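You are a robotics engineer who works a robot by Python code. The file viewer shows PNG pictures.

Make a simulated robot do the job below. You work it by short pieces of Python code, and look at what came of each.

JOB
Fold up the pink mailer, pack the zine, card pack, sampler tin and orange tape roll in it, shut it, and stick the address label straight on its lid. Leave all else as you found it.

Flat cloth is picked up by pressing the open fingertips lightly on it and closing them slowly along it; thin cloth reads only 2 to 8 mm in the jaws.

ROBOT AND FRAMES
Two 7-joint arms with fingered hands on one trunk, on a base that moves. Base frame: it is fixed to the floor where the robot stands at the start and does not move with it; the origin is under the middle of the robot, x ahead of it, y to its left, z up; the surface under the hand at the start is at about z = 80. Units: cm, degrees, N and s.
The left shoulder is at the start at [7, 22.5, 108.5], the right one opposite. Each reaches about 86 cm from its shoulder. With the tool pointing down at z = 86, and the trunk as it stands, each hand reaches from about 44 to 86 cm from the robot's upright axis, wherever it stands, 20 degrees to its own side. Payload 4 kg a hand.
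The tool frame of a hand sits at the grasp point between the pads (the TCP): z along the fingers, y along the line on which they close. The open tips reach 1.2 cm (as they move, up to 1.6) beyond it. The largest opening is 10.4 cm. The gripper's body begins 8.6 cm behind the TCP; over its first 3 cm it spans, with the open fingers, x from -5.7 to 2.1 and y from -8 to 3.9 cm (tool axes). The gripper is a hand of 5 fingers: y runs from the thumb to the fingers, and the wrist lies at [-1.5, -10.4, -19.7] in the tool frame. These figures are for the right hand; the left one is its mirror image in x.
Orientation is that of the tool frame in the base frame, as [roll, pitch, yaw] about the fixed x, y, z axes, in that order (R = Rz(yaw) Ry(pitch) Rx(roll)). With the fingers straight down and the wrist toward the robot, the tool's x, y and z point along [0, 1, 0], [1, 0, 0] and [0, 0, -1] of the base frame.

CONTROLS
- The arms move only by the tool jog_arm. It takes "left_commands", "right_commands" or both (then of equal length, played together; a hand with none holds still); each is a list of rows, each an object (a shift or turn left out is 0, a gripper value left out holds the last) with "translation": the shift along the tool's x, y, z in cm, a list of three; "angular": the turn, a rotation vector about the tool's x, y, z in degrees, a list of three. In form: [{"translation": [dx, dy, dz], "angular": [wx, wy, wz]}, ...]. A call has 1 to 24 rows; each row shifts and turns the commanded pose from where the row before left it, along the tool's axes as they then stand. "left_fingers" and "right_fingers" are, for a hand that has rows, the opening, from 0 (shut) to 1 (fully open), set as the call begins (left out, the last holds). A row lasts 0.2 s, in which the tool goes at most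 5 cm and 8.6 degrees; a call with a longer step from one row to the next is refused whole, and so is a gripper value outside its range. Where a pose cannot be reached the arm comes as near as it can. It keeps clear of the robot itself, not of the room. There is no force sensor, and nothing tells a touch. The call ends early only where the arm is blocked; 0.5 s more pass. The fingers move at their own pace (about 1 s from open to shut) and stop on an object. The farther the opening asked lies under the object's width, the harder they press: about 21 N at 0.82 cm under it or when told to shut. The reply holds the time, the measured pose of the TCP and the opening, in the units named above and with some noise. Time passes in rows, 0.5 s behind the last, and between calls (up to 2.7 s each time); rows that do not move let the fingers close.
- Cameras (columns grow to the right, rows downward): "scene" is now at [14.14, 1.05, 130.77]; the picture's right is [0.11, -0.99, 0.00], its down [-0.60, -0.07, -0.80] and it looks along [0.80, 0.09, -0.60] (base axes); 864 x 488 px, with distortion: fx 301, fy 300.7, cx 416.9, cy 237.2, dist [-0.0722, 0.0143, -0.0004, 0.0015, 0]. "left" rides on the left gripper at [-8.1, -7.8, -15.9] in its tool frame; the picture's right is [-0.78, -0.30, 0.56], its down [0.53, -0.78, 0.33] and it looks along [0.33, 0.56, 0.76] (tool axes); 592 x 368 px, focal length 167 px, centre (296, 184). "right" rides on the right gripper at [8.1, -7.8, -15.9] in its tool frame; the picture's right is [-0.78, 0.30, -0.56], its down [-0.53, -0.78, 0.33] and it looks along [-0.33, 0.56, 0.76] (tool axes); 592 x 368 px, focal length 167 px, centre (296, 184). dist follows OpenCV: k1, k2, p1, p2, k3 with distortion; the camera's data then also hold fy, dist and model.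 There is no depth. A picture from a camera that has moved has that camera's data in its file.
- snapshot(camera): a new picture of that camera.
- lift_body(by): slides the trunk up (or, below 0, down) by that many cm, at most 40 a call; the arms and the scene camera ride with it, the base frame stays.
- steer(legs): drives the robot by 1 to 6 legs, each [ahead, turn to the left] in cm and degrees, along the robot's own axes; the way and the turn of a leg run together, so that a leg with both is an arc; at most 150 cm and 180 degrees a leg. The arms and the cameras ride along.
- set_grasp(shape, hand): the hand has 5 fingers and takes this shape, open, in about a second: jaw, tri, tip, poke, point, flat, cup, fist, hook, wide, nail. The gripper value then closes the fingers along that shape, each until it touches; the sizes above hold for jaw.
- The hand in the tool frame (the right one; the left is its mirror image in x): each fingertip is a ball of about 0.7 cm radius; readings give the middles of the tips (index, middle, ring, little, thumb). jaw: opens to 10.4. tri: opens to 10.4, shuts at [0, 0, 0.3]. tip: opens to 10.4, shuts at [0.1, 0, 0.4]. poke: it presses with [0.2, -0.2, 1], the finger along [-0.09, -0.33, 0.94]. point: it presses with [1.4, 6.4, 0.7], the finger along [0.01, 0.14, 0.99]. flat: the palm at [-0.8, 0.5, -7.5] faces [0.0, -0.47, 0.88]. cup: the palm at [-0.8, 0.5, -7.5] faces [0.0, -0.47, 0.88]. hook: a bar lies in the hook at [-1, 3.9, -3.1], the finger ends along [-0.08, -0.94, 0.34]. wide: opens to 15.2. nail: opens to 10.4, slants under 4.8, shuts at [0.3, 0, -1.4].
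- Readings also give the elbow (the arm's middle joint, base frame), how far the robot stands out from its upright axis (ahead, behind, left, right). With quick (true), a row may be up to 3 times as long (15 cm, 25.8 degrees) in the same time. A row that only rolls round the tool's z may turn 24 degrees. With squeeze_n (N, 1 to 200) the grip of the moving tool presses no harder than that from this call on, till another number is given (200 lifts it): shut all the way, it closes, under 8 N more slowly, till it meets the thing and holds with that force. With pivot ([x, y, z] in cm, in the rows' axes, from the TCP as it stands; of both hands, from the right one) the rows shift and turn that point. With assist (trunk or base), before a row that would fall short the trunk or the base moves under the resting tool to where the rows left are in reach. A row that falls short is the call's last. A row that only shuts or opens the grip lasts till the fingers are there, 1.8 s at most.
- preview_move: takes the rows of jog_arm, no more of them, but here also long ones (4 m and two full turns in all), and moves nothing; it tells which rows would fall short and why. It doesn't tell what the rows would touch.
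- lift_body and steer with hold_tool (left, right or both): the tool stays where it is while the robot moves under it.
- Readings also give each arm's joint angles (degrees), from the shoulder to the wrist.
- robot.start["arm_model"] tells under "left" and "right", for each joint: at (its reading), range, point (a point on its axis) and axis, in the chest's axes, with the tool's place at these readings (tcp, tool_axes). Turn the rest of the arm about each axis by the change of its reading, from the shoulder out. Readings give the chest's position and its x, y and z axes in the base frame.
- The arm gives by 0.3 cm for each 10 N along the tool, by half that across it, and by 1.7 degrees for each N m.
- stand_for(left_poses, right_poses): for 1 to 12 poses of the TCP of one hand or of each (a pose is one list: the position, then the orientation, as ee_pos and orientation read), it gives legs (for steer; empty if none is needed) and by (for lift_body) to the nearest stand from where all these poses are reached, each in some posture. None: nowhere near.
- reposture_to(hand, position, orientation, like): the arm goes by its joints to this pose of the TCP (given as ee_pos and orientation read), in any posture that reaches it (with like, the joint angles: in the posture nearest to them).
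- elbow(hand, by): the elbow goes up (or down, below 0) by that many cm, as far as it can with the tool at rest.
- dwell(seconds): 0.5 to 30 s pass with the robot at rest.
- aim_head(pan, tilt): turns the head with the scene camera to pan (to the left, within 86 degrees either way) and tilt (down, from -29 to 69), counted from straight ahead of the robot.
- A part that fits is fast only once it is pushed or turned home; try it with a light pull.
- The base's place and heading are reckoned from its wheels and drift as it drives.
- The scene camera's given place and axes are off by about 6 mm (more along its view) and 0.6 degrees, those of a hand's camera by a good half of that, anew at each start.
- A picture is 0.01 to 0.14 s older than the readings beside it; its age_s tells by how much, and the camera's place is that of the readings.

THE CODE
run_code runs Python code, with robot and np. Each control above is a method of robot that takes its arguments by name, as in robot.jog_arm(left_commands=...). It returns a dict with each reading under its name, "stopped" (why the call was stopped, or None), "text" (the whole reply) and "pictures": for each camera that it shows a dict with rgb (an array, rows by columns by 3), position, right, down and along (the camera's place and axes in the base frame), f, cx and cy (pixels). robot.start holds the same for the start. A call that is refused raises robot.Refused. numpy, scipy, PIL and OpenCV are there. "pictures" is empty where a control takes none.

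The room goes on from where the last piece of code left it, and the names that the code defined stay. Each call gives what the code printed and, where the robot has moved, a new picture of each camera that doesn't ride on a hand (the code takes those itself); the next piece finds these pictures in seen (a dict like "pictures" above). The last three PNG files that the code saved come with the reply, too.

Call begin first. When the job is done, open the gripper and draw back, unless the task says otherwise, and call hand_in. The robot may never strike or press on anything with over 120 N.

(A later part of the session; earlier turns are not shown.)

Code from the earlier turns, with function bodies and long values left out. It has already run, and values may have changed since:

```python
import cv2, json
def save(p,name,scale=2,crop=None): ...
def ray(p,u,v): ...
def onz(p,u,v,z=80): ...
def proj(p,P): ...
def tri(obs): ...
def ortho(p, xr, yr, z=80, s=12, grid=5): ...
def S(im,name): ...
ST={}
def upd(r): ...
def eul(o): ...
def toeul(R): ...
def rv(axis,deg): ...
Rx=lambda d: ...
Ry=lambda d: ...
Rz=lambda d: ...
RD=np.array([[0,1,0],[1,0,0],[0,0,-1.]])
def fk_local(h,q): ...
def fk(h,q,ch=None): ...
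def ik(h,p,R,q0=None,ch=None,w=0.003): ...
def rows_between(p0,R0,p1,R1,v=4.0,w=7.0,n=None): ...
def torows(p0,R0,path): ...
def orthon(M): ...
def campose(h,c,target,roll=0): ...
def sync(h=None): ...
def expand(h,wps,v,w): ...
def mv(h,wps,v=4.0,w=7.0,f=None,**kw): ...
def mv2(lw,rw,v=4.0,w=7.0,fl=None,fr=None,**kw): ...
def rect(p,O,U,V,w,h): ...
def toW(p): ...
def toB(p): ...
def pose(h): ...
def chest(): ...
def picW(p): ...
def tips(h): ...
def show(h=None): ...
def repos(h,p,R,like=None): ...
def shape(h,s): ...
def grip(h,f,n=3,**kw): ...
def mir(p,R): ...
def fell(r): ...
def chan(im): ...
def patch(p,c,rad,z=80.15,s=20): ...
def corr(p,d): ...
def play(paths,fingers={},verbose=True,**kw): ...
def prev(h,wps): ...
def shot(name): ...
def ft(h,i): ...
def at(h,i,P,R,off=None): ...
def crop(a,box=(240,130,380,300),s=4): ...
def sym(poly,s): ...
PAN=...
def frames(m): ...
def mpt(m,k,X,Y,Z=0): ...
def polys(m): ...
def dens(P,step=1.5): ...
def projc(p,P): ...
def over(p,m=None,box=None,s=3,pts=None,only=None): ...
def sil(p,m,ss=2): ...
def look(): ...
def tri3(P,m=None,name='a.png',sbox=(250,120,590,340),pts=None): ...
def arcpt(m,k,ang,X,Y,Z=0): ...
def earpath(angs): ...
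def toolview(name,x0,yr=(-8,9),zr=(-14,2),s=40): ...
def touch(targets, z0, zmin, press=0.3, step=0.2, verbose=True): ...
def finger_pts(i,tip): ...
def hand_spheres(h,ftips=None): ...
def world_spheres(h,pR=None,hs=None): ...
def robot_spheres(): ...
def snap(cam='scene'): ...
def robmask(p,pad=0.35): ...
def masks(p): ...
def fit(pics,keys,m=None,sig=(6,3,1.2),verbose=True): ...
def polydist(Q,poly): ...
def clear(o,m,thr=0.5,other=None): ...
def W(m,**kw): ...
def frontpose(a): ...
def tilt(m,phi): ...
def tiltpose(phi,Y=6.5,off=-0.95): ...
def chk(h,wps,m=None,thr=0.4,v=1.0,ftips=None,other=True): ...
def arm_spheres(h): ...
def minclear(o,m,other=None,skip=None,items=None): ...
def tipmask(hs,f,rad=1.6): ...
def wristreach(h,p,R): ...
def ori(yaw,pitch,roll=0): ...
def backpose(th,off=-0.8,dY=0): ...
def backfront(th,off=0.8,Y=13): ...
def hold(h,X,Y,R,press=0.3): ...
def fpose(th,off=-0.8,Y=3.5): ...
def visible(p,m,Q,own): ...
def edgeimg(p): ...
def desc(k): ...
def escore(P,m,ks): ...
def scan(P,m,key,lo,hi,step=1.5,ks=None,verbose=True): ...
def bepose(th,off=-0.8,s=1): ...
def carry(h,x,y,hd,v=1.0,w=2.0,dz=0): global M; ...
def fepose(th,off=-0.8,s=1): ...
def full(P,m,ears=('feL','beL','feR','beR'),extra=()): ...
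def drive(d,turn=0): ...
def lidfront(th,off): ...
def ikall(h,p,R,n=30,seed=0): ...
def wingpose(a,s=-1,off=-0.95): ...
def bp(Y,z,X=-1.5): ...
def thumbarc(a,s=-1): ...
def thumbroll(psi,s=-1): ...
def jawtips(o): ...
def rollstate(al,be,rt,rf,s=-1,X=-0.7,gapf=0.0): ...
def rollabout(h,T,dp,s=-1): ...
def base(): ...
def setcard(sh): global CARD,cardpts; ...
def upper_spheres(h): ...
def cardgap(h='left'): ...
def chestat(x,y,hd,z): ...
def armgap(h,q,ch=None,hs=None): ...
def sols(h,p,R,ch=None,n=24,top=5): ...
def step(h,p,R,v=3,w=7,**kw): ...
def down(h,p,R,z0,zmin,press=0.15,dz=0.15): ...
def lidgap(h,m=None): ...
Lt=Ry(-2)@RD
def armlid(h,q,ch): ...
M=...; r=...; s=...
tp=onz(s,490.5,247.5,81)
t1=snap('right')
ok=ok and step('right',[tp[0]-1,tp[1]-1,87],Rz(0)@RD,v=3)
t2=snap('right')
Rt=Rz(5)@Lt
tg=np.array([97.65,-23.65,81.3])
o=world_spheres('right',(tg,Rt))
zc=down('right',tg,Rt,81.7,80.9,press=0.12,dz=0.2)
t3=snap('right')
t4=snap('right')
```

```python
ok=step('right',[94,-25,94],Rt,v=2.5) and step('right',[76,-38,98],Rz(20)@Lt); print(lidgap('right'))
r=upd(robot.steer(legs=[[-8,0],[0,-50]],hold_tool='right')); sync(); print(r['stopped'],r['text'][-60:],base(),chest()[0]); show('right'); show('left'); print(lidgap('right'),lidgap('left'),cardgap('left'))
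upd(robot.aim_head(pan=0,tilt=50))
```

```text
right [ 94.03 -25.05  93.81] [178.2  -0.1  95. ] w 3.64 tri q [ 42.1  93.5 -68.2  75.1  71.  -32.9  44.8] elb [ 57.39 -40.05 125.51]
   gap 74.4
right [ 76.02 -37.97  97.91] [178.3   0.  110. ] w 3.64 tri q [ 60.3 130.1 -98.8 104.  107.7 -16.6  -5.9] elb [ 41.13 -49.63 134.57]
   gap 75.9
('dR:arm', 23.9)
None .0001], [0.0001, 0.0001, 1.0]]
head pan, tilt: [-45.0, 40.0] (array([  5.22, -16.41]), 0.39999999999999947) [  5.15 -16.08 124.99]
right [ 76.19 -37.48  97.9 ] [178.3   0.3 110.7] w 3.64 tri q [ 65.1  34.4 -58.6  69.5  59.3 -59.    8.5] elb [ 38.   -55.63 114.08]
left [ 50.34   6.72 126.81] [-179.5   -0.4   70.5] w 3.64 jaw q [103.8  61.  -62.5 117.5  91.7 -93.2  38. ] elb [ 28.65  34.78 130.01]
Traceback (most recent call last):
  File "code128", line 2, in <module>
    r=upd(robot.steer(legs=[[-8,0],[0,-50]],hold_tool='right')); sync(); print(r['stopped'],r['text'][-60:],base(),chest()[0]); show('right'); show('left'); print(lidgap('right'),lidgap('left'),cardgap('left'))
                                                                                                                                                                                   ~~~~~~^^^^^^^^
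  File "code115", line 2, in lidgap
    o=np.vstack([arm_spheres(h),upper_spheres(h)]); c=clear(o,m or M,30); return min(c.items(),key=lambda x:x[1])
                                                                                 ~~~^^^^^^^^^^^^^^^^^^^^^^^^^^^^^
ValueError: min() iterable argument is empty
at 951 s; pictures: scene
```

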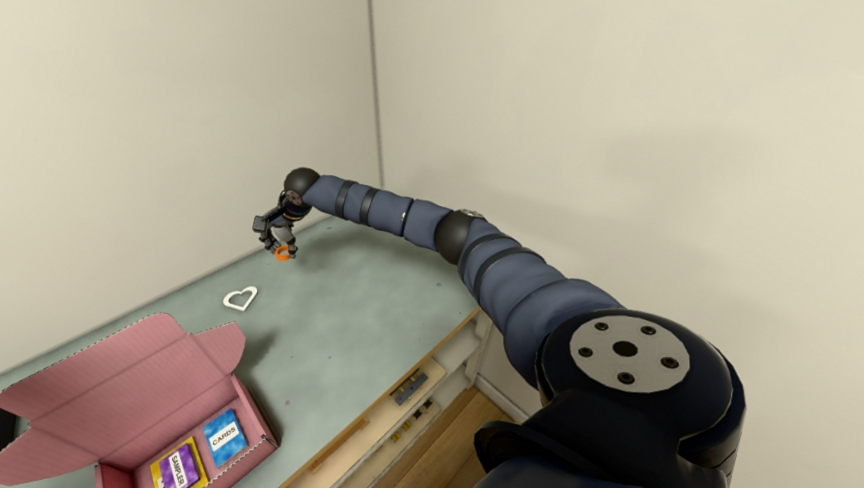

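```python
def lidgap(h,m=None):
    o=np.vstack([arm_spheres(h),upper_spheres(h)]); c=clear(o,m or M,200); v=min(c.items(),key=lambda x:x[1]); return v
s=snap('scene'); print(onz(s,478,310,80),onz(s,490,385,0))
upd(robot.aim_head(pan=12,tilt=50))
ok=step('right',[60,-33,98],Rz(35)@Lt); print(lidgap('right'))
ok=ok and step('right',[52,-22,97],Rz(60)@Lt); print(lidgap('right'))
ok=ok and step('right',[51.5,-10,94],Rz(80)@Lt); print(lidgap('right'))
P=look(); M=fit(P,['x','y','h'],M); tri3(P,M,'a.png',sbox=(250,150,590,400))
```

```text
[ 39.58 -69.31  80.  ] [ 36.06 -93.29   0.  ]
right [ 60.03 -33.11  97.94] [178.   -0.1 125. ] w 3.68 tri q [ 54.6  51.4 -58.4 109.   59.7 -61.4  17.3] elb [ 30.39 -63.08 113.05]
   gap 84.7
('dR:arm', 23.9)
right [ 52.04 -22.01  97.14] [177.9   0.3 150.1] w 3.68 tri q [ 54.4  42.8 -63.4 116.7  63.3 -62.6   6.1] elb [ 33.31 -59.44 111.05]
   gap 72.5
('tuck:arm', 20.7)
right [ 51.48 -10.04  93.92] [177.9   0.  170. ] w 3.68 tri q [ 57.6  23.  -70.5 100.4  68.6 -61.2 -11.2] elb [ 38.88 -49.71 108.83]
   gap 60.3
('tuck:arm', 10.6)
{'x': 53.89, 'y': -4.53, 'h': 0.05}
at 958 s; pictures: scene, a.png
```

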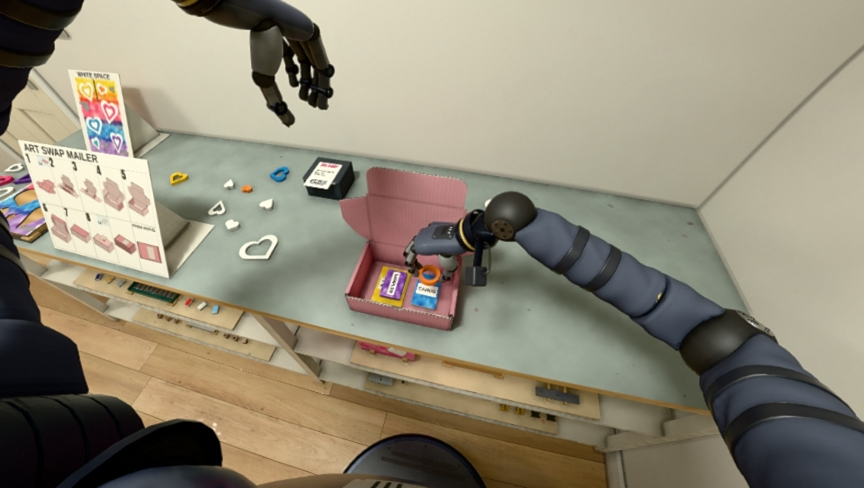

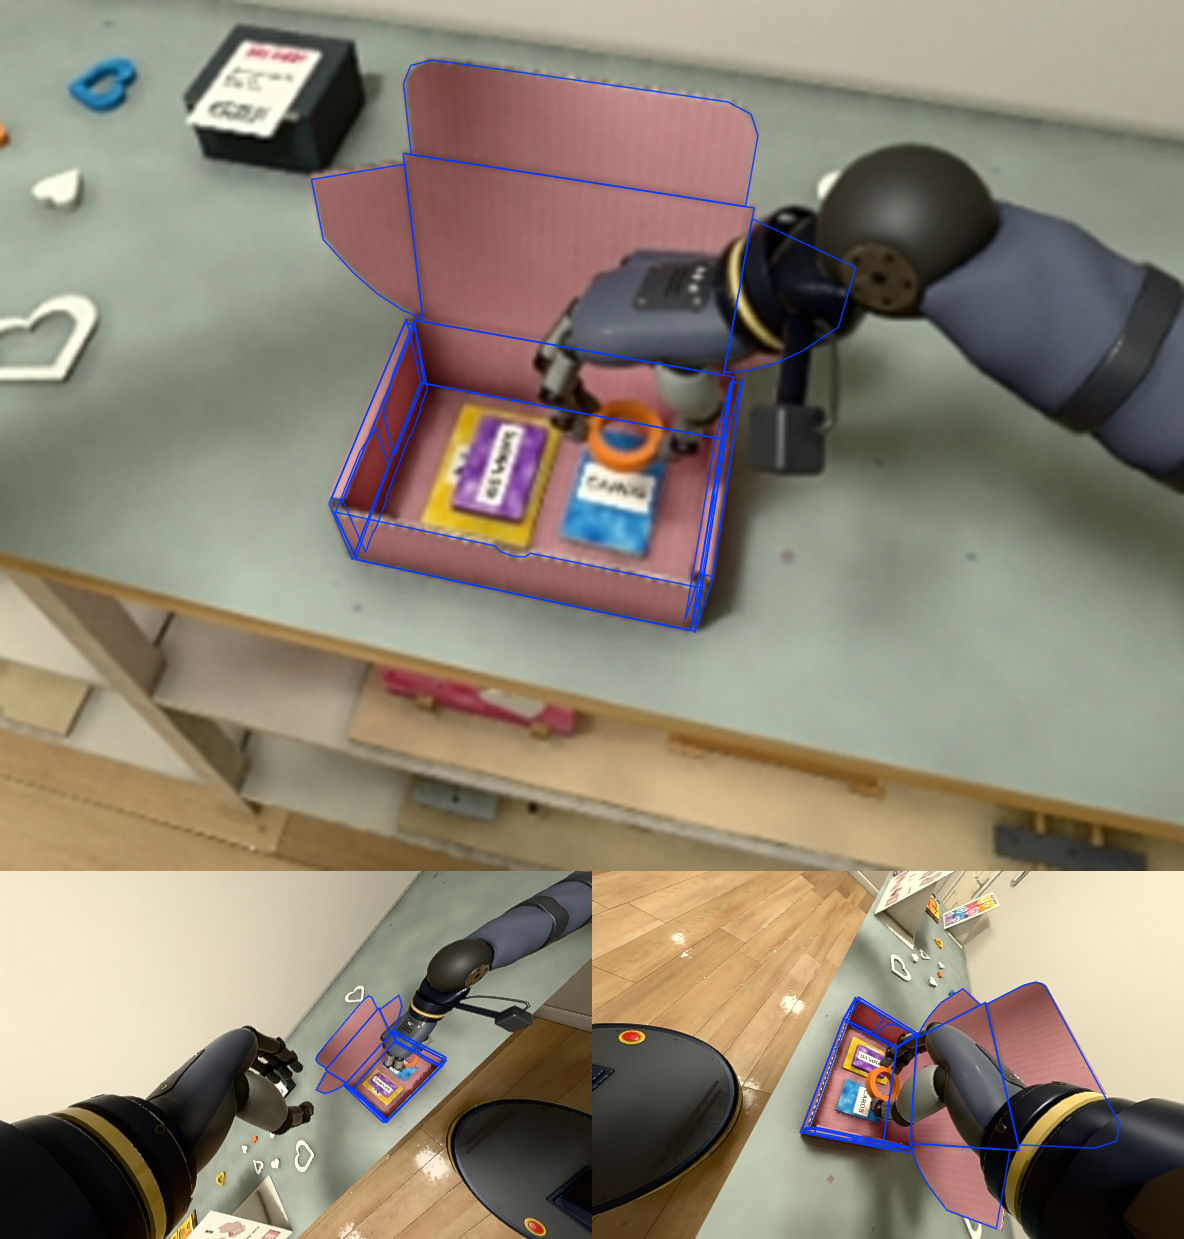

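```python
R=Rz(M['h']+88)@Lt; pt=mpt(M,'base',0.3,-4.6)
w1=[([pt[0],pt[1],92],R),([pt[0],pt[1],84.2],R)]
print(chk('right',w1+[([pt[0],pt[1],82.7],R)],thr=1.5),prev('right',w1+[([pt[0],pt[1],82.3],R)]))
mv('right',w1,v=1.8); show('right')
zc=down('right',pt,R,83.4,82.0,press=0.15,dz=0.2)
grip('right',0.48,4)
mv('right',[([pt[0],pt[1],86],R),([pt[0]-0.3,pt[1],91],R),([pt[0]-4,pt[1]-2,98],R)],v=2)
P=look(); tri3(P,None,'a.png',sbox=(300,150,560,350))
```

```text
{'sR:thumb': 1.2, 'iR:thumb': 1.2, 'base:idx': 1.5, 'base:thumb': 1.3} every row is in reach
right at [54.29 -9.06 84.1 ] [177.8   0.  177.7] err [ 0.09  0.07 -0.1 ] [ 0.2 -0.  -0.4] w 3.68
right [54.29 -9.06 84.1 ] [177.8   0.  177.7] w 3.68 tri q [ 51.9  16.5 -72.4  80.   75.6 -54.8 -36.6] elb [ 37.75 -46.1  105.64]
0.04999999999999716
(83.2, np.float64(-0.01), [82.93, 83.1, 82.92])
(83.0, np.float64(0.03), [82.77, 82.94, 82.76])
(82.8, np.float64(-0.11), [82.43, 82.6, 82.42])
(82.6, np.float64(-0.01), [82.33, 82.5, 82.32])
(82.4, np.float64(0.15), [82.29, 82.46, 82.28])
right at [54.29 -9.16 82.45] [177.8   0.  178.4] err [ 0.09 -0.03  0.05] [ 0.2 -0.   0.3] w 5.06
right at [ 50.2  -11.25  98.12] [177.8   0.1 178.4] err [-0.   -0.12  0.12] [ 0.2 -0.1  0.3] w 5.0
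at 967 s; pictures: scene, a.png
```

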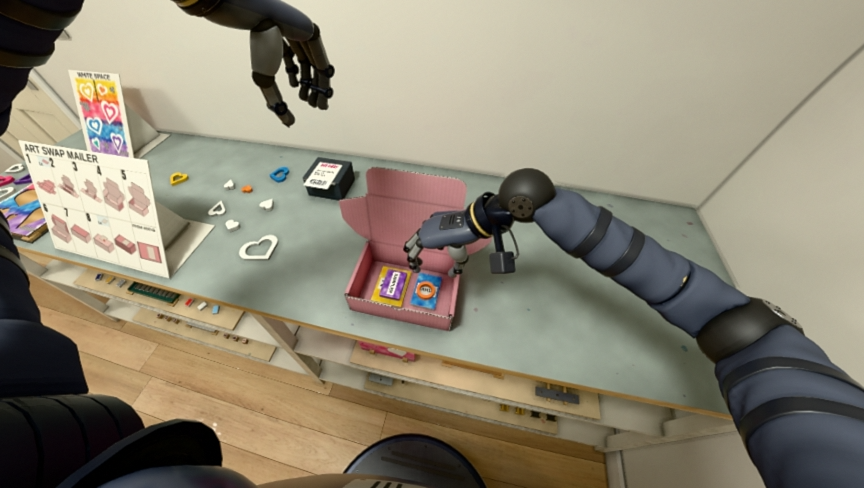

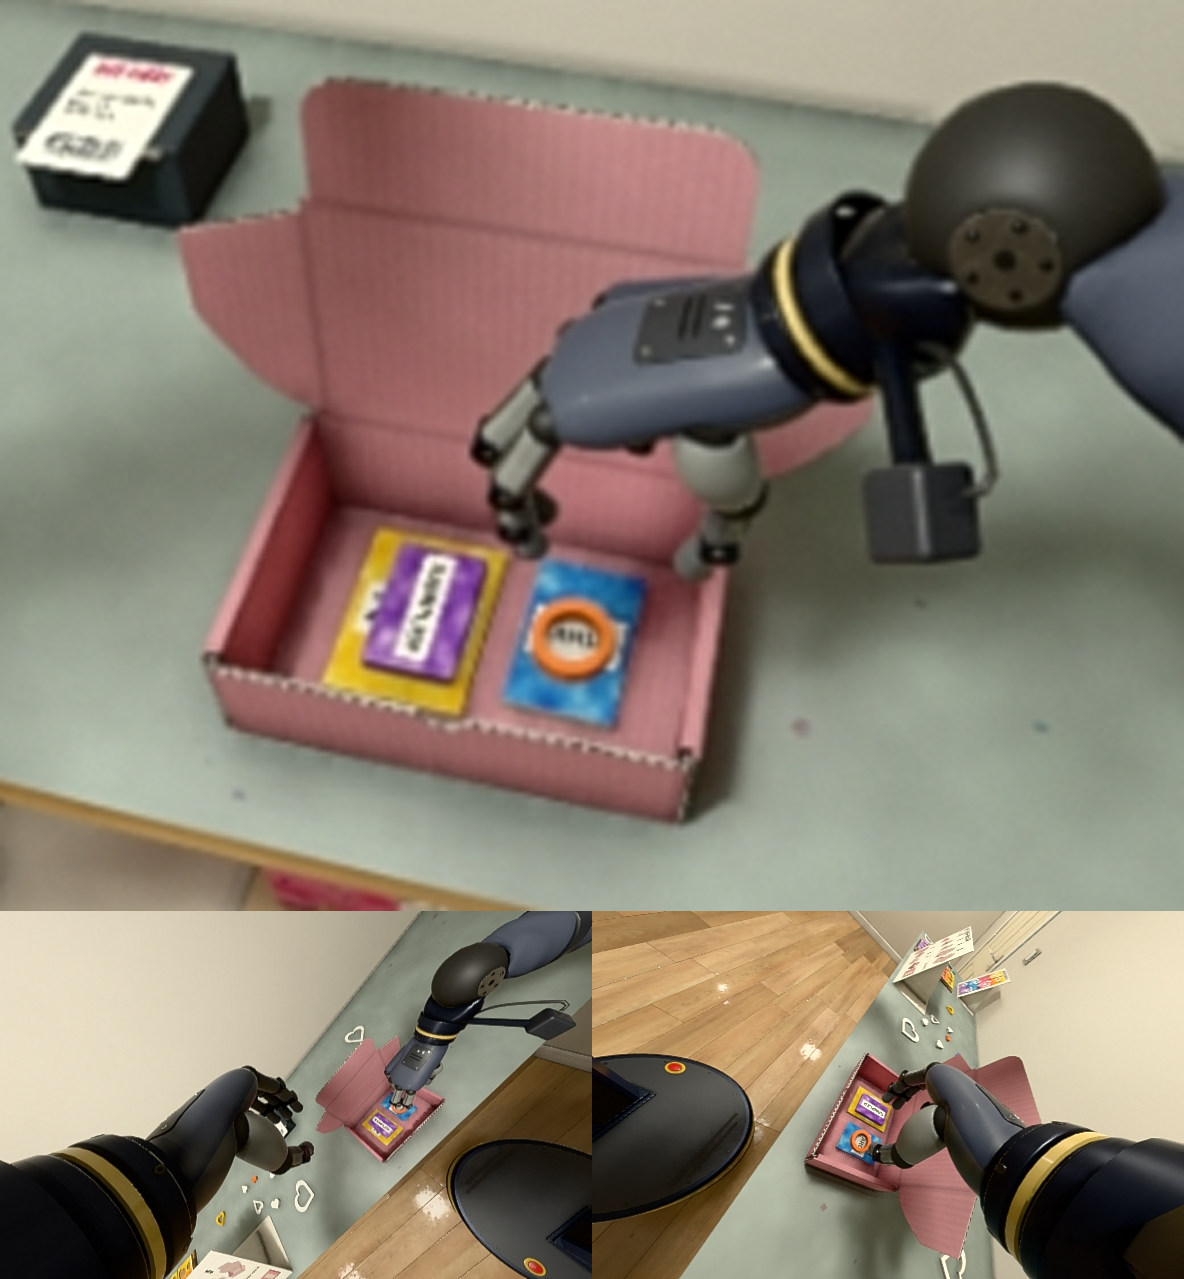

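```python
step('right',[47,-14,102],Rz(50)@RD)
r=upd(robot.steer(legs=[[-19,0],[0,45],[17,0],[0,-45]])); sync(); print(r['stopped'],base(),chest()[0])
upd(robot.lift_body(by=-7)); sync(); show('right'); show('left'); print(chest()[0],cardgap('left'))
upd(robot.aim_head(pan=0,tilt=42))
P=look(); M=fit(P,['x','y','h','lid','front','dL','dR','tuck'],M); tri3(P,M,'a.png',sbox=(270,130,570,360))
for k in ('lid','tuck','dL','back','front'): print(k,PAN[k][:3],np.array(PAN[k][3]).round(2).tolist())
```

```text
right [ 47.05 -14.15 101.98] [179.6  -0.3 140. ] w 5.0 tri q [ 61.4  28.3 -67.2 124.8  50.5 -80.4  36.7] elb [ 38.94 -52.5  111.44]
   gap 65.1
None (array([-2.37, -4.35]), 0.5999999999999996) [ -2.29  -4.14 125.16]
right [39.63 -1.87 95.02] [179.6  -0.1 140.6] w 5.0 tri q [ 61.5  28.3 -67.3 124.8  50.6 -80.2  36.6] elb [ 31.64 -40.31 104.57]
left [ 42.87  19.03 120.08] [-179.7   -0.4   70.9] w 3.64 jaw q [103.5  61.  -62.1 117.4  91.6 -93.4  37.9] elb [ 20.89  46.86 123.31]
[ -2.37  -4.16 118.08] 37.9
{'x': 54.04, 'y': -4.67, 'h': 0.38, 'lid': -4.19, 'front': 82.31, 'dL': 0.18, 'dR': 0.29, 'tuck': 3.28}
lid ('back', (14.82, 0), (0, -1, 0)) [[14.82, -10.55], [29.44, -10.55], [29.44, 10.55], [14.82, 10.55]]
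tuck ('lid', (29.439999999999998, 0), (0, -1, 0)) [[29.44, -10.05], [34.44, -10.05], [35.74, -9.5], [36.29, -8.2], [36.29, 8.2], [35.74, 9.5], [34.44, 10.05], [29.44, 10.05]]
dL ('lid', (0, 10.55), (1, 0, 0)) [[15.12, 10.55], [15.62, 12.0], [16.82, 13.7], [18.42, 15.2], [21.12, 17.0], [26.22, 17.0], [28.62, 10.55]]
back ('base', (7.42, 0), (0, -1, 0)) [[7.42, -11.25], [14.82, -11.25], [14.82, 11.25], [7.42, 11.25]]
front ('base', (-7.42, 0), (0, 1, 0)) [[-7.42, -11.25], [-7.42, 11.25], [-14.92, 11.25], [-14.92, 1.1], [-14.17, 0.75], [-13.87, 0.0], [-14.17, -0.75], [-14.92, -1.1], [-14.92, -11.25]]
at 978 s; pictures: scene, a.png
```

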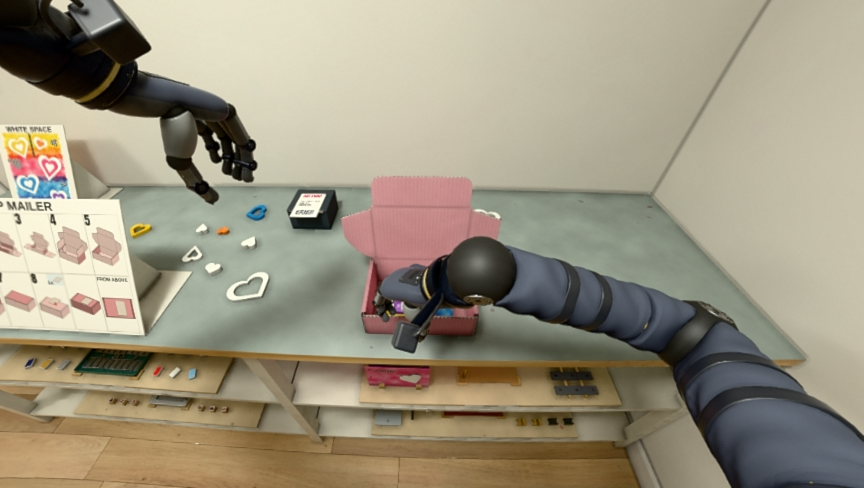

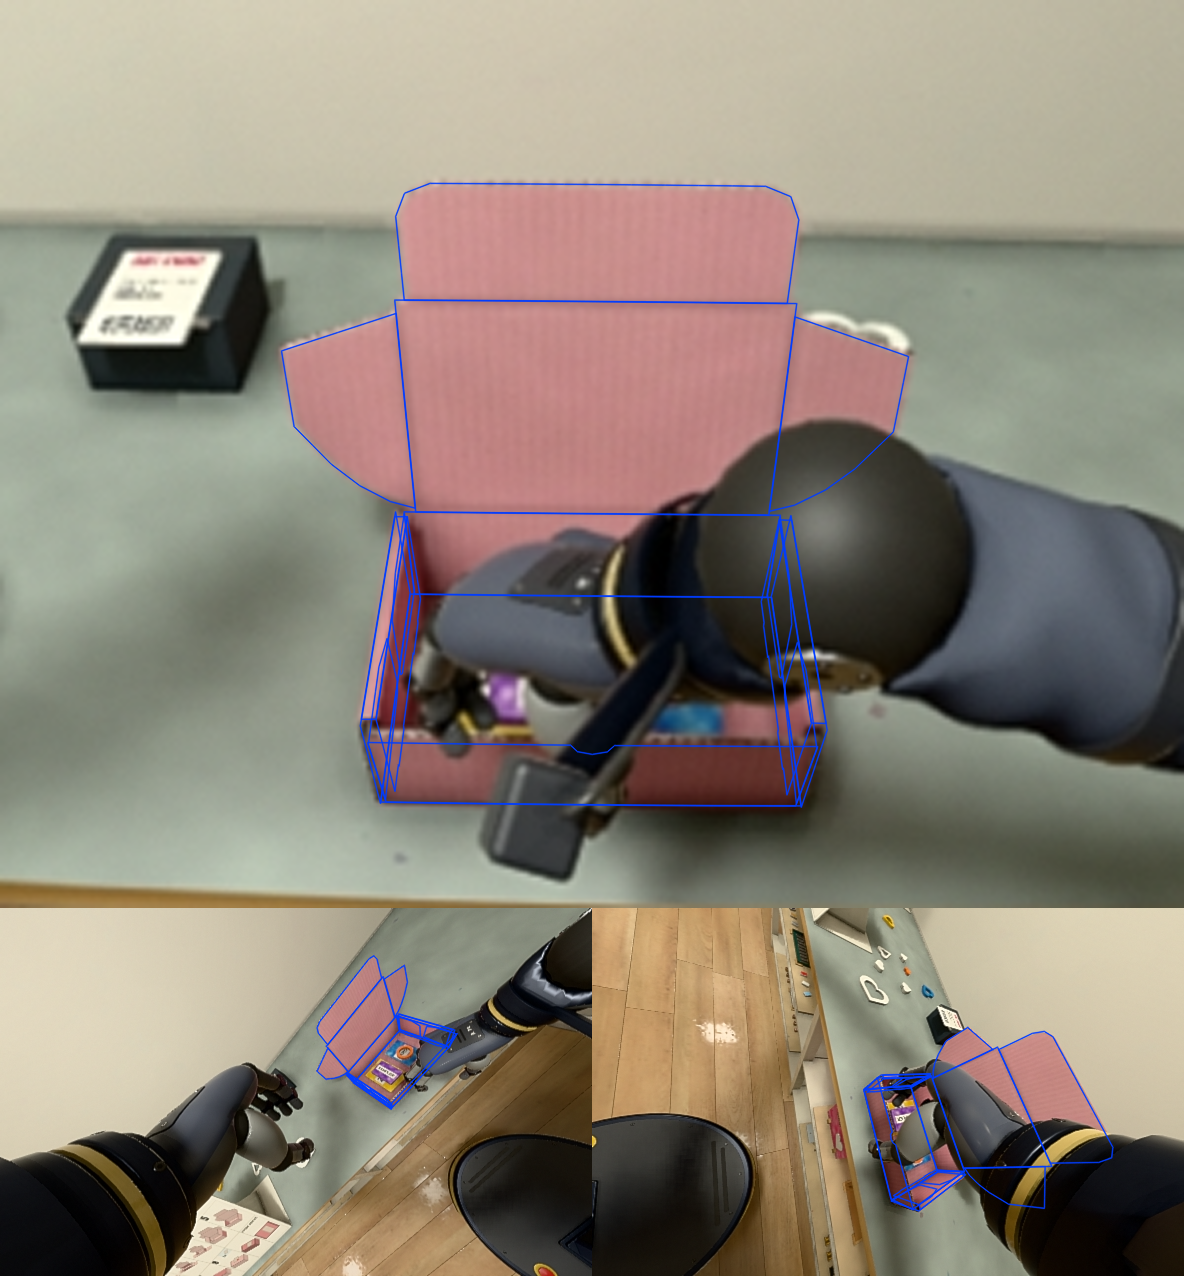

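```python
M=W(M,front=86,dL=0,dR=0,tuck=0); M=fit(P,['x','y','h','lid'],M); RM=Rz(M['h'])
step('right',[46,-14,112],Rz(20)@RD)
shape('right','point'); shape('left','point'); sync(); print(ST['right_fingertips'],ST['left_fingertips'],ST['right_width'])
XT=29.44
Rs=ori(-25,65); Rp=ori(10,0)
sup=mpt(M,'lid',XT-2.5,0.3,0.9); print('sup',sup)
wl=[at('left',0,sup+[-14,8,8],ori(-25,45)),at('left',0,sup+[-4,1,0],Rs),at('left',0,sup,Rs)]
print(prev('left',wl),chk('left',wl,thr=2))
arc=lambda a,lev=5.6,Y=0,m=None:arcpt(m or M,'tuck',a,XT+lev,Y,-0.9)
wr=[at('right',0,arc(0)+[-6,0,7],Rp),at('right',0,arc(0)+[1,0,5],Rp),at('right',0,arc(0)+[1,0,0],Rp)]
print(prev('right',wr+[at('right',0,arc(a),Rp) for a in range(0,131,10)]),chk('right',wr,thr=2))
for a in range(0,131,15):
    pr=at('right',0,arc(a),Rp); o=world_spheres('right',pr); ol=world_spheres('left',wl[-1]); mm=W(M,tuck=a)
    print(a,arc(a).round(1),clear(o,mm,1.5,ol),clear(ol,mm,1.5))
```

```text
{'x': 54.07, 'y': -4.68, 'h': 0.36, 'lid': -3.19}
right [ 46.06 -14.08 111.98] [-179.7    0.2  110.1] w 5.0 tri q [  81.5   37.7  -53.3  120.5   67.5 -100.5   52.1] elb [ 32.39 -44.92 115.72]
   gap 67.5
[[1.39, 6.36, 0.03], [-0.93, -0.69, -5.74], [-2.54, -1.06, -6.13], [-3.71, -1.05, -6.64], [1.62, 3.12, -2.82]] [[-1.38, 6.89, -0.24], [1.04, -0.6, -5.51], [2.48, -0.97, -5.69], [3.62, -0.98, -6.03], [-2.0, 3.12, -2.61]] 9.6
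sup [61.75 -4.34 99.7 ]
left hand would fall short: row 1, 2 (row 1: joint 4 at its end (1 is at the shoulder); short by 9.0 cm and 19.0 degrees; another posture of the arm reaches the last pose; with assist the robot looks for a place from which the rows are in reach) {'lid:idx': 0.1, 'tuck:idx': 1.9}
every row is in reach {'tuck:idx': 1.0, 'tuck:thumb': 1.2}
0 [ 64.2  -4.6 107.6] {'tuck:idx': 0.1} {'lid:idx': 0.1}
15 [ 62.7  -4.6 107.8] {'tuck:idx': 0.1} {'lid:idx': 0.1}
30 [ 61.3  -4.6 107.6] {'tuck:idx': 0.1} {'lid:idx': 0.1}
45 [ 59.9  -4.6 107. ] {'tuck:idx': 0.1} {'lid:idx': 0.1}
60 [ 58.8  -4.7 106. ] {'tuck:idx': 0.1} {'lid:idx': 0.1}
75 [ 57.9  -4.7 104.8] {'tuck:idx': 0.1} {'lid:idx': 0.1}
90 [ 57.3  -4.7 103.5] {'tuck:idx': 0.1, 'other:idx': 1.0} {'lid:idx': 0.1, 'tuck:idx': 0.8}
105 [ 57.2  -4.7 102. ] {'tuck:idx': 0.1, 'other:idx': 0.2} {'lid:idx': 0.1, 'tuck:idx': -0.5, 'tuck:mid': 0.5, 'tuck:ring': 0.5, 'tuck:lit': 1.2, 'tuck:palm': 0.9}
120 [ 57.4  -4.7 100.5] {'tuck:idx': 0.1, 'other:idx': -0.1} {'lid:idx': 0.1, 'tuck:idx': -0.7, 'tuck:mid': -0.3, 'tuck:ring': -0.4, 'tuck:lit': 0.1, 'tuck:thumb': 1.4, 'tuck:palm': 0.3}
at 984 s; pictures: scene
```

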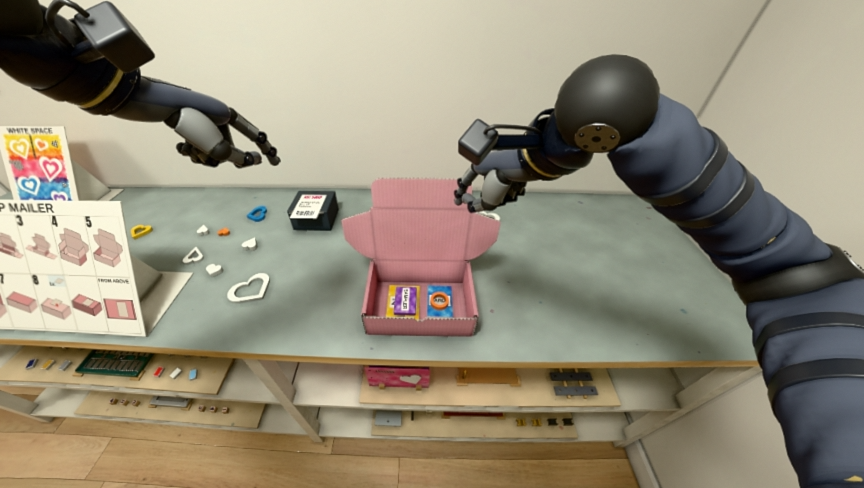

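```python
wl=[at('left',0,[56,14,112],ori(-25,25)),at('left',0,sup+[-5,5,3],ori(-25,55)),at('left',0,sup+[-2,0.5,0],Rs)]
t=prev('left',wl); print(t,chk('left',wl,thr=2))
wr=[at('right',0,arc(0)+[-4,-3,7],Rp),at('right',0,arc(0)+[1,0,5],Rp)]
t2=prev('right',wr); print(t2,chk('right',wr,thr=2))
if 'short' not in t+t2:
    mv('right',wr,v=3); mv('left',wl,v=3); show('left'); show('right')
    P=look(); M=fit(P,['x','y','h','lid'],M); tri3(P,M,'a.png',sbox=(270,110,570,350))
    print(tips('left')[0],tips('right')[0],ST['left_fingertips'])
```

```text
every row is in reach {}
every row is in reach {}
right at [ 59.15  -7.15 112.65] [179.8  -0.1 100.4] err [-0.05 -0.02 -0.01] [ 0.1 -0.2  0. ] w 9.6
left at [57.95 -1.54 93.21] [115.2  -0.1  65.1] err [ 0.07 -0.08 -0.14] [ 0.2  0.1 -0.3] w 0.03
left [57.95 -1.54 93.21] [115.2  -0.1  65.1] w 0.03 point q [ 25.9  28.4 -54.8 100.9 -72.3 -28.3 105.7] elb [18.2  32.66 92.26]
right [ 59.15  -7.1  112.66] [179.8  -0.1 100.4] w 9.6 point q [ 87.1  18.8 -60.8  87.6  55.  -95.   48.3] elb [ 36.96 -35.27 118.02]
{'x': 53.91, 'y': -4.67, 'h': 0.08, 'lid': -3.08}
[59.76 -3.92 98.89] [ 65.15  -4.58 112.65] [[-1.39, 6.27, -0.03], [1.0, -0.54, -5.69], [2.47, -1.07, -6.22], [3.69, -1.01, -6.68], [-1.72, 3.13, -2.75]]
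at 989 s; pictures: scene, a.png
```

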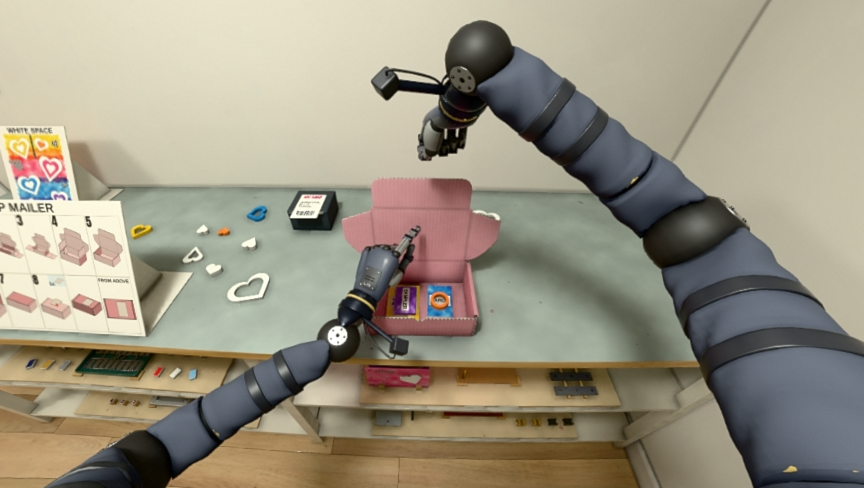

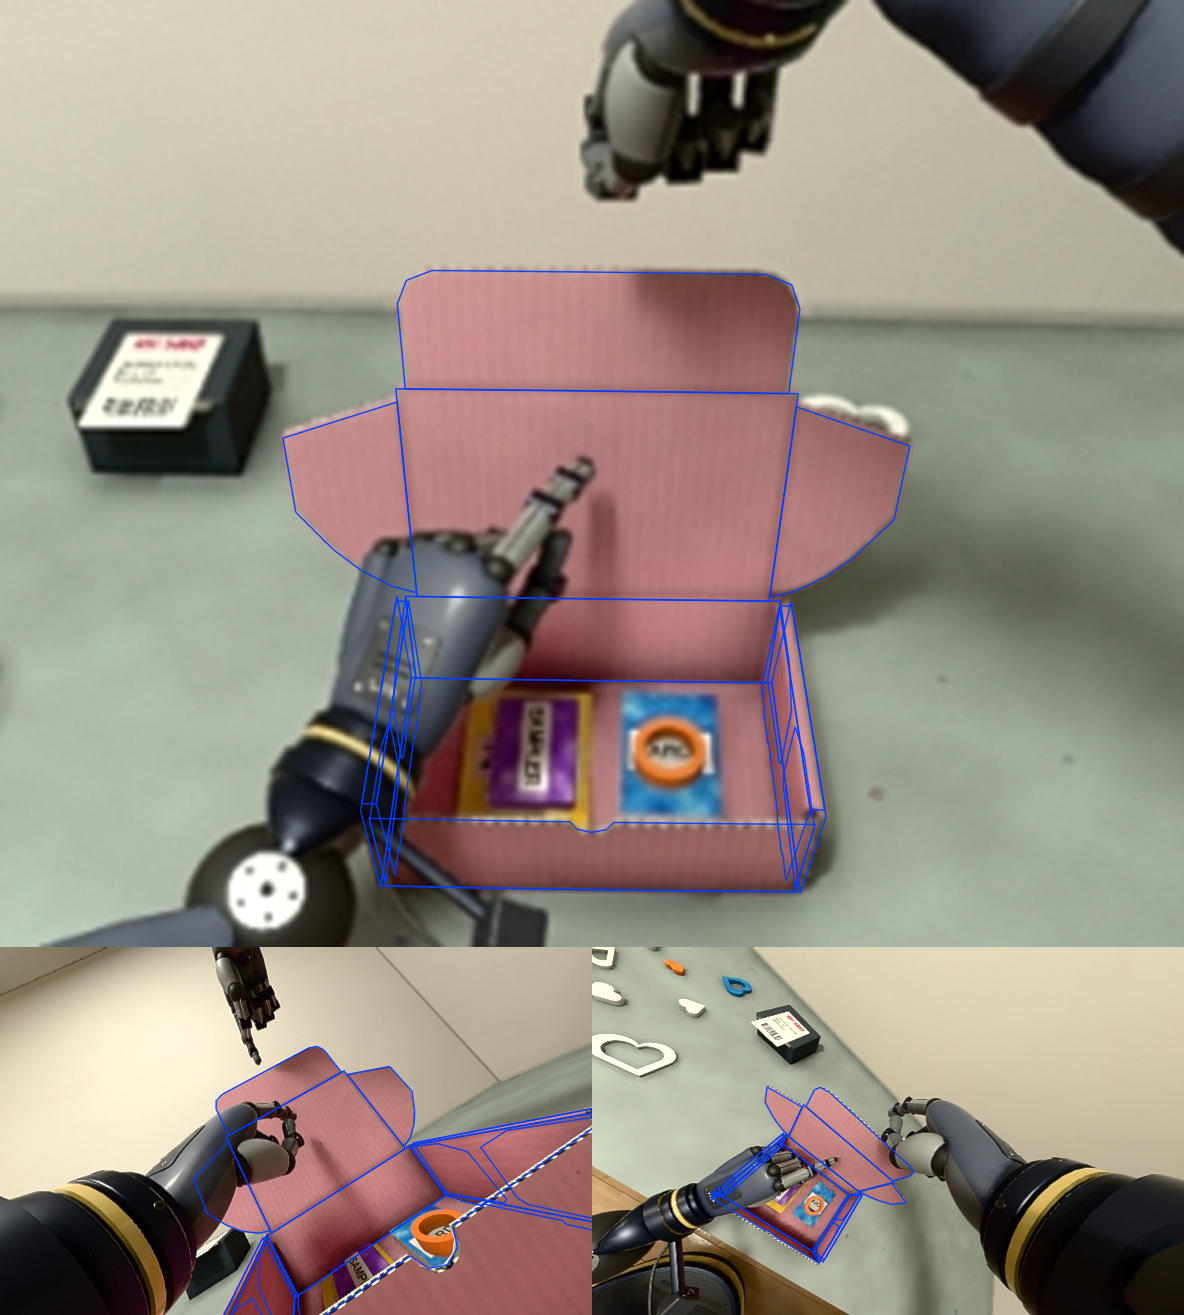

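```python
sup=mpt(M,'lid',XT-2.2,0.3,0.9)
mv('left',[at('left',0,sup,Rs)],v=1,verbose=False)
mv('right',[at('right',0,arc(0)+[0.8,0,0],Rp),at('right',0,arc(0),Rp)],v=1.5,verbose=False)
mv('right',[at('right',0,arc(a),Rp) for a in range(5,36,5)],v=1,verbose=False)
P=look(); m1=fit(P,['x','y','h','lid','tuck'],W(M,tuck=30)); print(tips('left')[0],sup,tips('right')[0],arc(35))
tri3(P,m1,'a.png',sbox=(270,110,570,350))
```

```text
{'x': 55.7, 'y': -4.77, 'h': -0.57, 'lid': 5.56, 'tuck': 16.17}
[61.42 -4.56 99.85] [ 61.59  -4.36 100.  ] [ 60.89  -4.64 107.54] [ 60.59  -4.66 107.4 ]
at 994 s; pictures: scene, a.png
```

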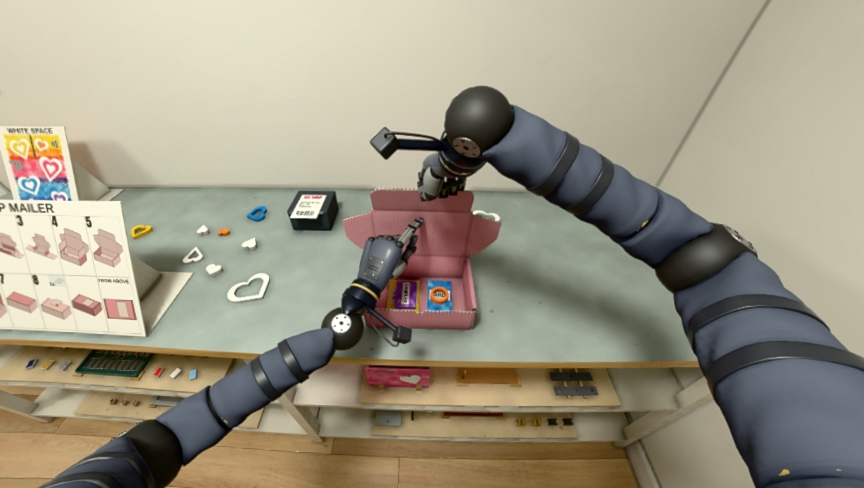

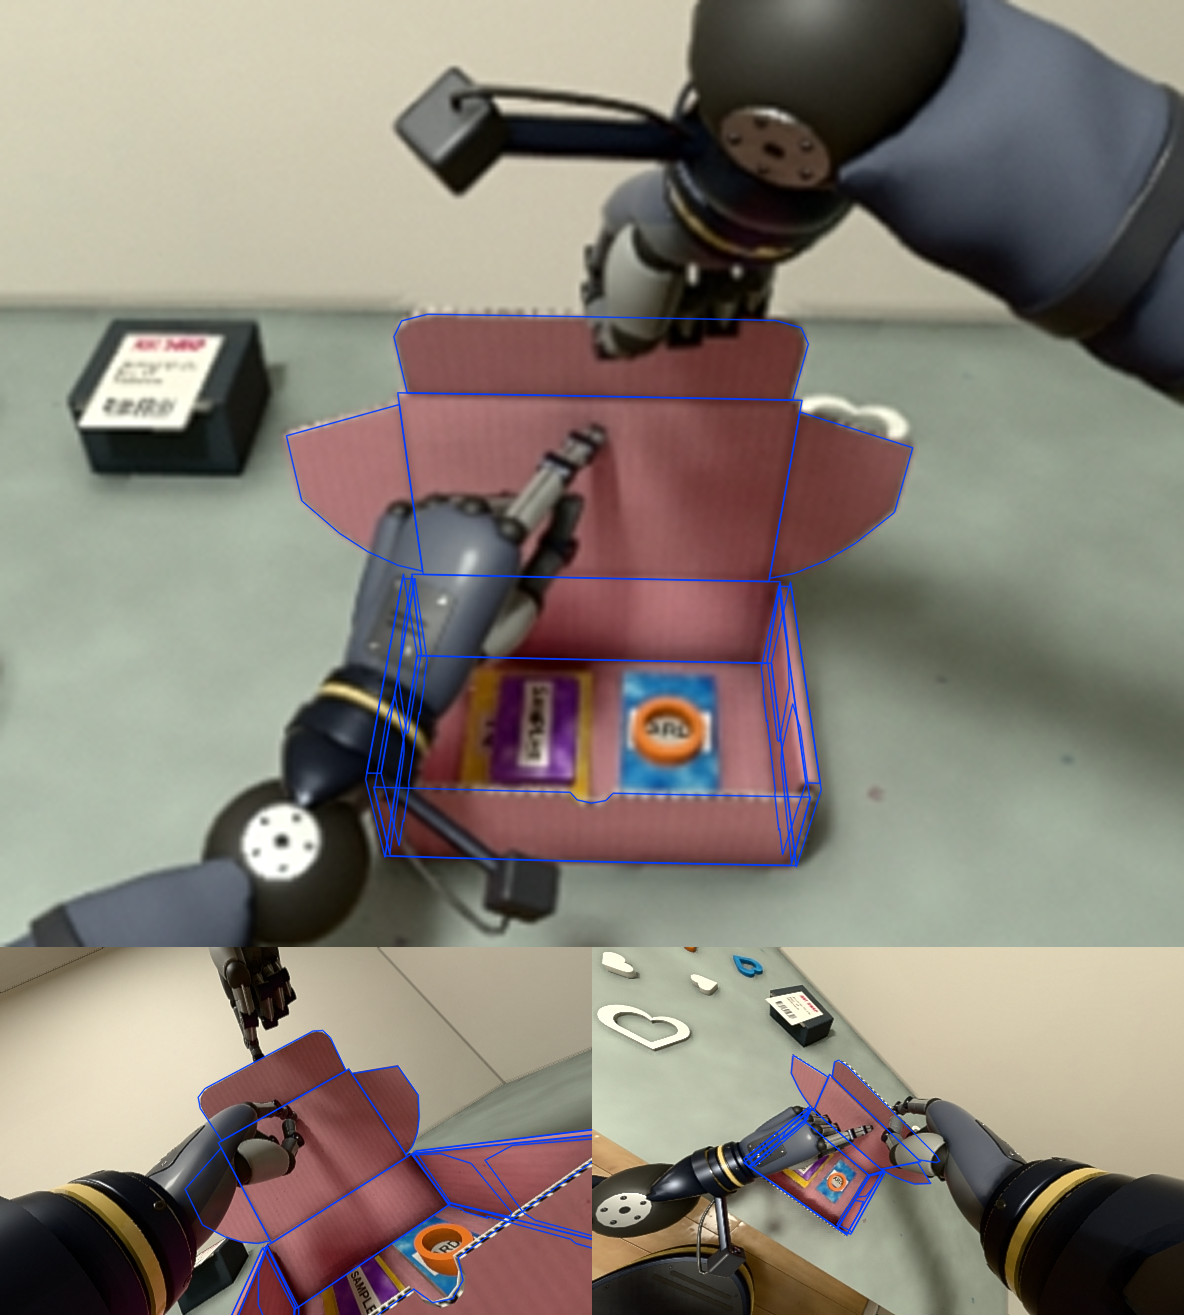

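```python
m1=fit(P,['x','y','h','lid','tuck','back'],m1)
def flat(m,k,P): R,t=frames(m)[k]; return (np.array(P)-t)@R
print(flat(m1,'tuck',tips('right')[0])-[XT,0,0],flat(m1,'lid',tips('left')[0])-[XT,0,0])
fr=flat(m1,'tuck',tips('right')[0]); fl=flat(m1,'lid',tips('left')[0])
def two(ms,fr,fl,Rr,Rl,v=1):
    wr=[at('right',0,mpt(m,'tuck',*fr),Rr) for m in ms]; wl=[at('left',0,mpt(m,'lid',*fl),Rl) for m in ms]
    return play({'right':wr,'left':wl},verbose=False)
def lerp(m0,m1,n): return [{k:m0[k]+(m1[k]-m0[k])*t for k in m0} for t in np.linspace(0,1,n+1)[1:]]
mt=W(m1,lid=16,tuck=52)
print(clear(world_spheres('left',at('left',0,mpt(mt,'lid',*fl),Rs)),mt,1.5))
two(lerp(m1,mt,10),fr,fl,Rp,Rs)
P=look(); m2=fit(P,['x','y','h','lid','tuck'],mt); print(flat(m2,'tuck',tips('right')[0])-[XT,0,0],flat(m2,'lid',tips('left')[0])-[XT,0,0])
tri3(P,m2,'a.png',sbox=(270,110,570,350))
```

```text
{'x': 55.8, 'y': -4.76, 'h': -0.61, 'lid': 2.81, 'tuck': 17.78, 'back': 90.44}
[ 5.56  0.18 -0.59] [-2.24  0.26  1.04]
{'lid:idx': 0.3, 'tuck:idx': 1.2}
{'x': 59.04, 'y': -4.82, 'h': -1.6, 'lid': 31.07, 'tuck': 11.2}
[6.46 0.11 0.48] [-0.62  0.14  0.89]
at 996 s; pictures: scene, a.png
```

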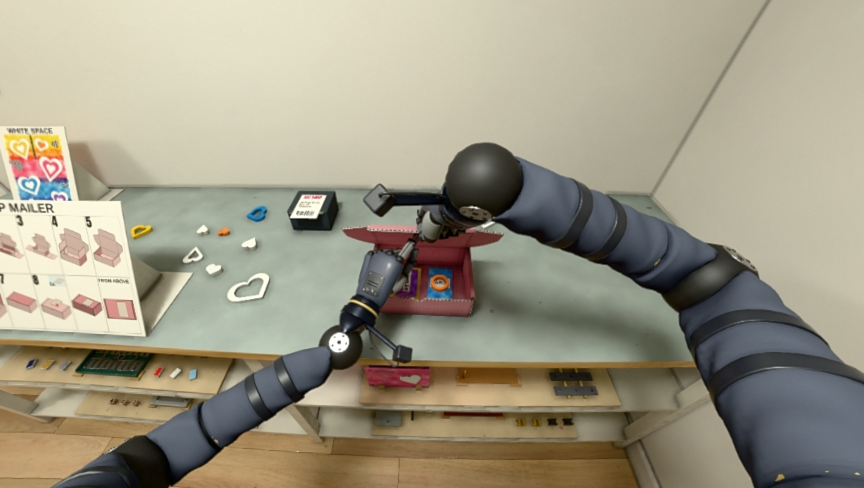

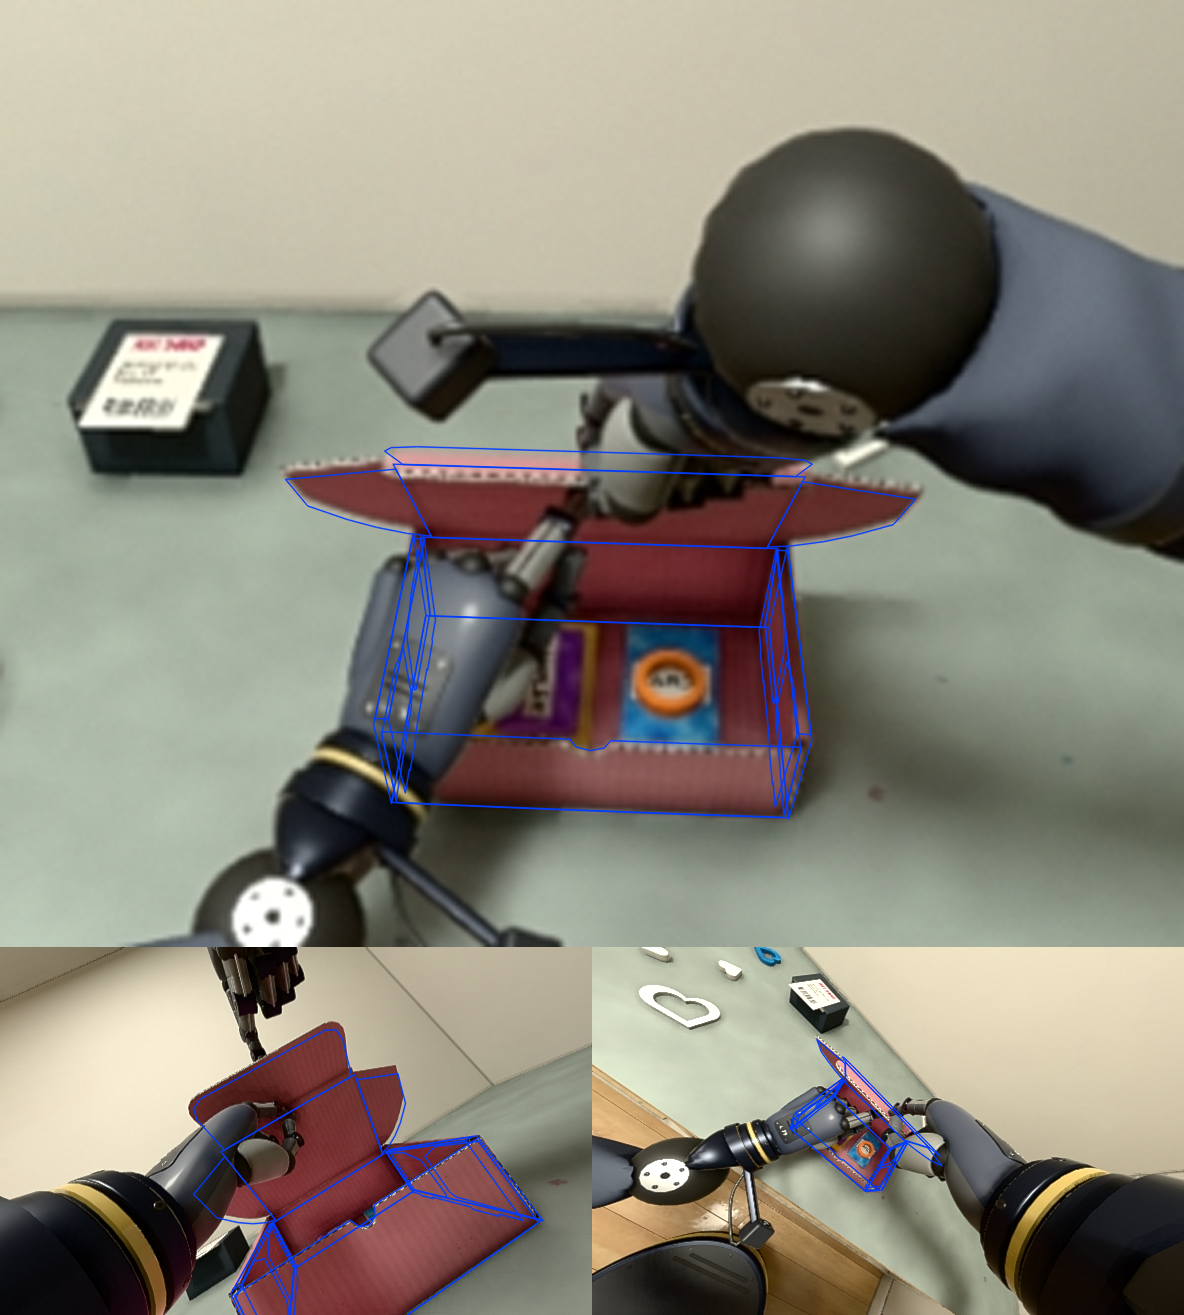

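```python
best=[]
for ry in (0,-8,8):
    m3=fit(P,['x','y','h','lid','tuck','ry','z'],W(m2,ry=ry,z=80.15+abs(ry)*0.13,tuck=30,lid=25+ry*0.5))
    print(flat(m3,'tuck',tips('right')[0])-[XT,0,0],flat(m3,'lid',tips('left')[0])-[XT,0,0]); best.append(m3)
tri3(P,best[1],'a.png',sbox=(300,170,540,340))
```

```text
{'x': 59.12, 'y': -4.79, 'h': -2.11, 'lid': 28.31, 'tuck': 24.78, 'ry': -3.11, 'z': 80.69}
[ 5.56  0.04 -0.58] [-1.58  0.11  1.01]
{'x': 59.13, 'y': -4.8, 'h': -2.09, 'lid': 28.28, 'tuck': 24.77, 'ry': -3.17, 'z': 80.69}
[ 5.56  0.04 -0.58] [-1.58  0.11  1.01]
{'x': 59.14, 'y': -4.79, 'h': -2.15, 'lid': 28.35, 'tuck': 24.61, 'ry': -3.16, 'z': 80.68}
[ 5.56  0.04 -0.58] [-1.57  0.11  1.  ]
at 996 s; pictures: a.png
```

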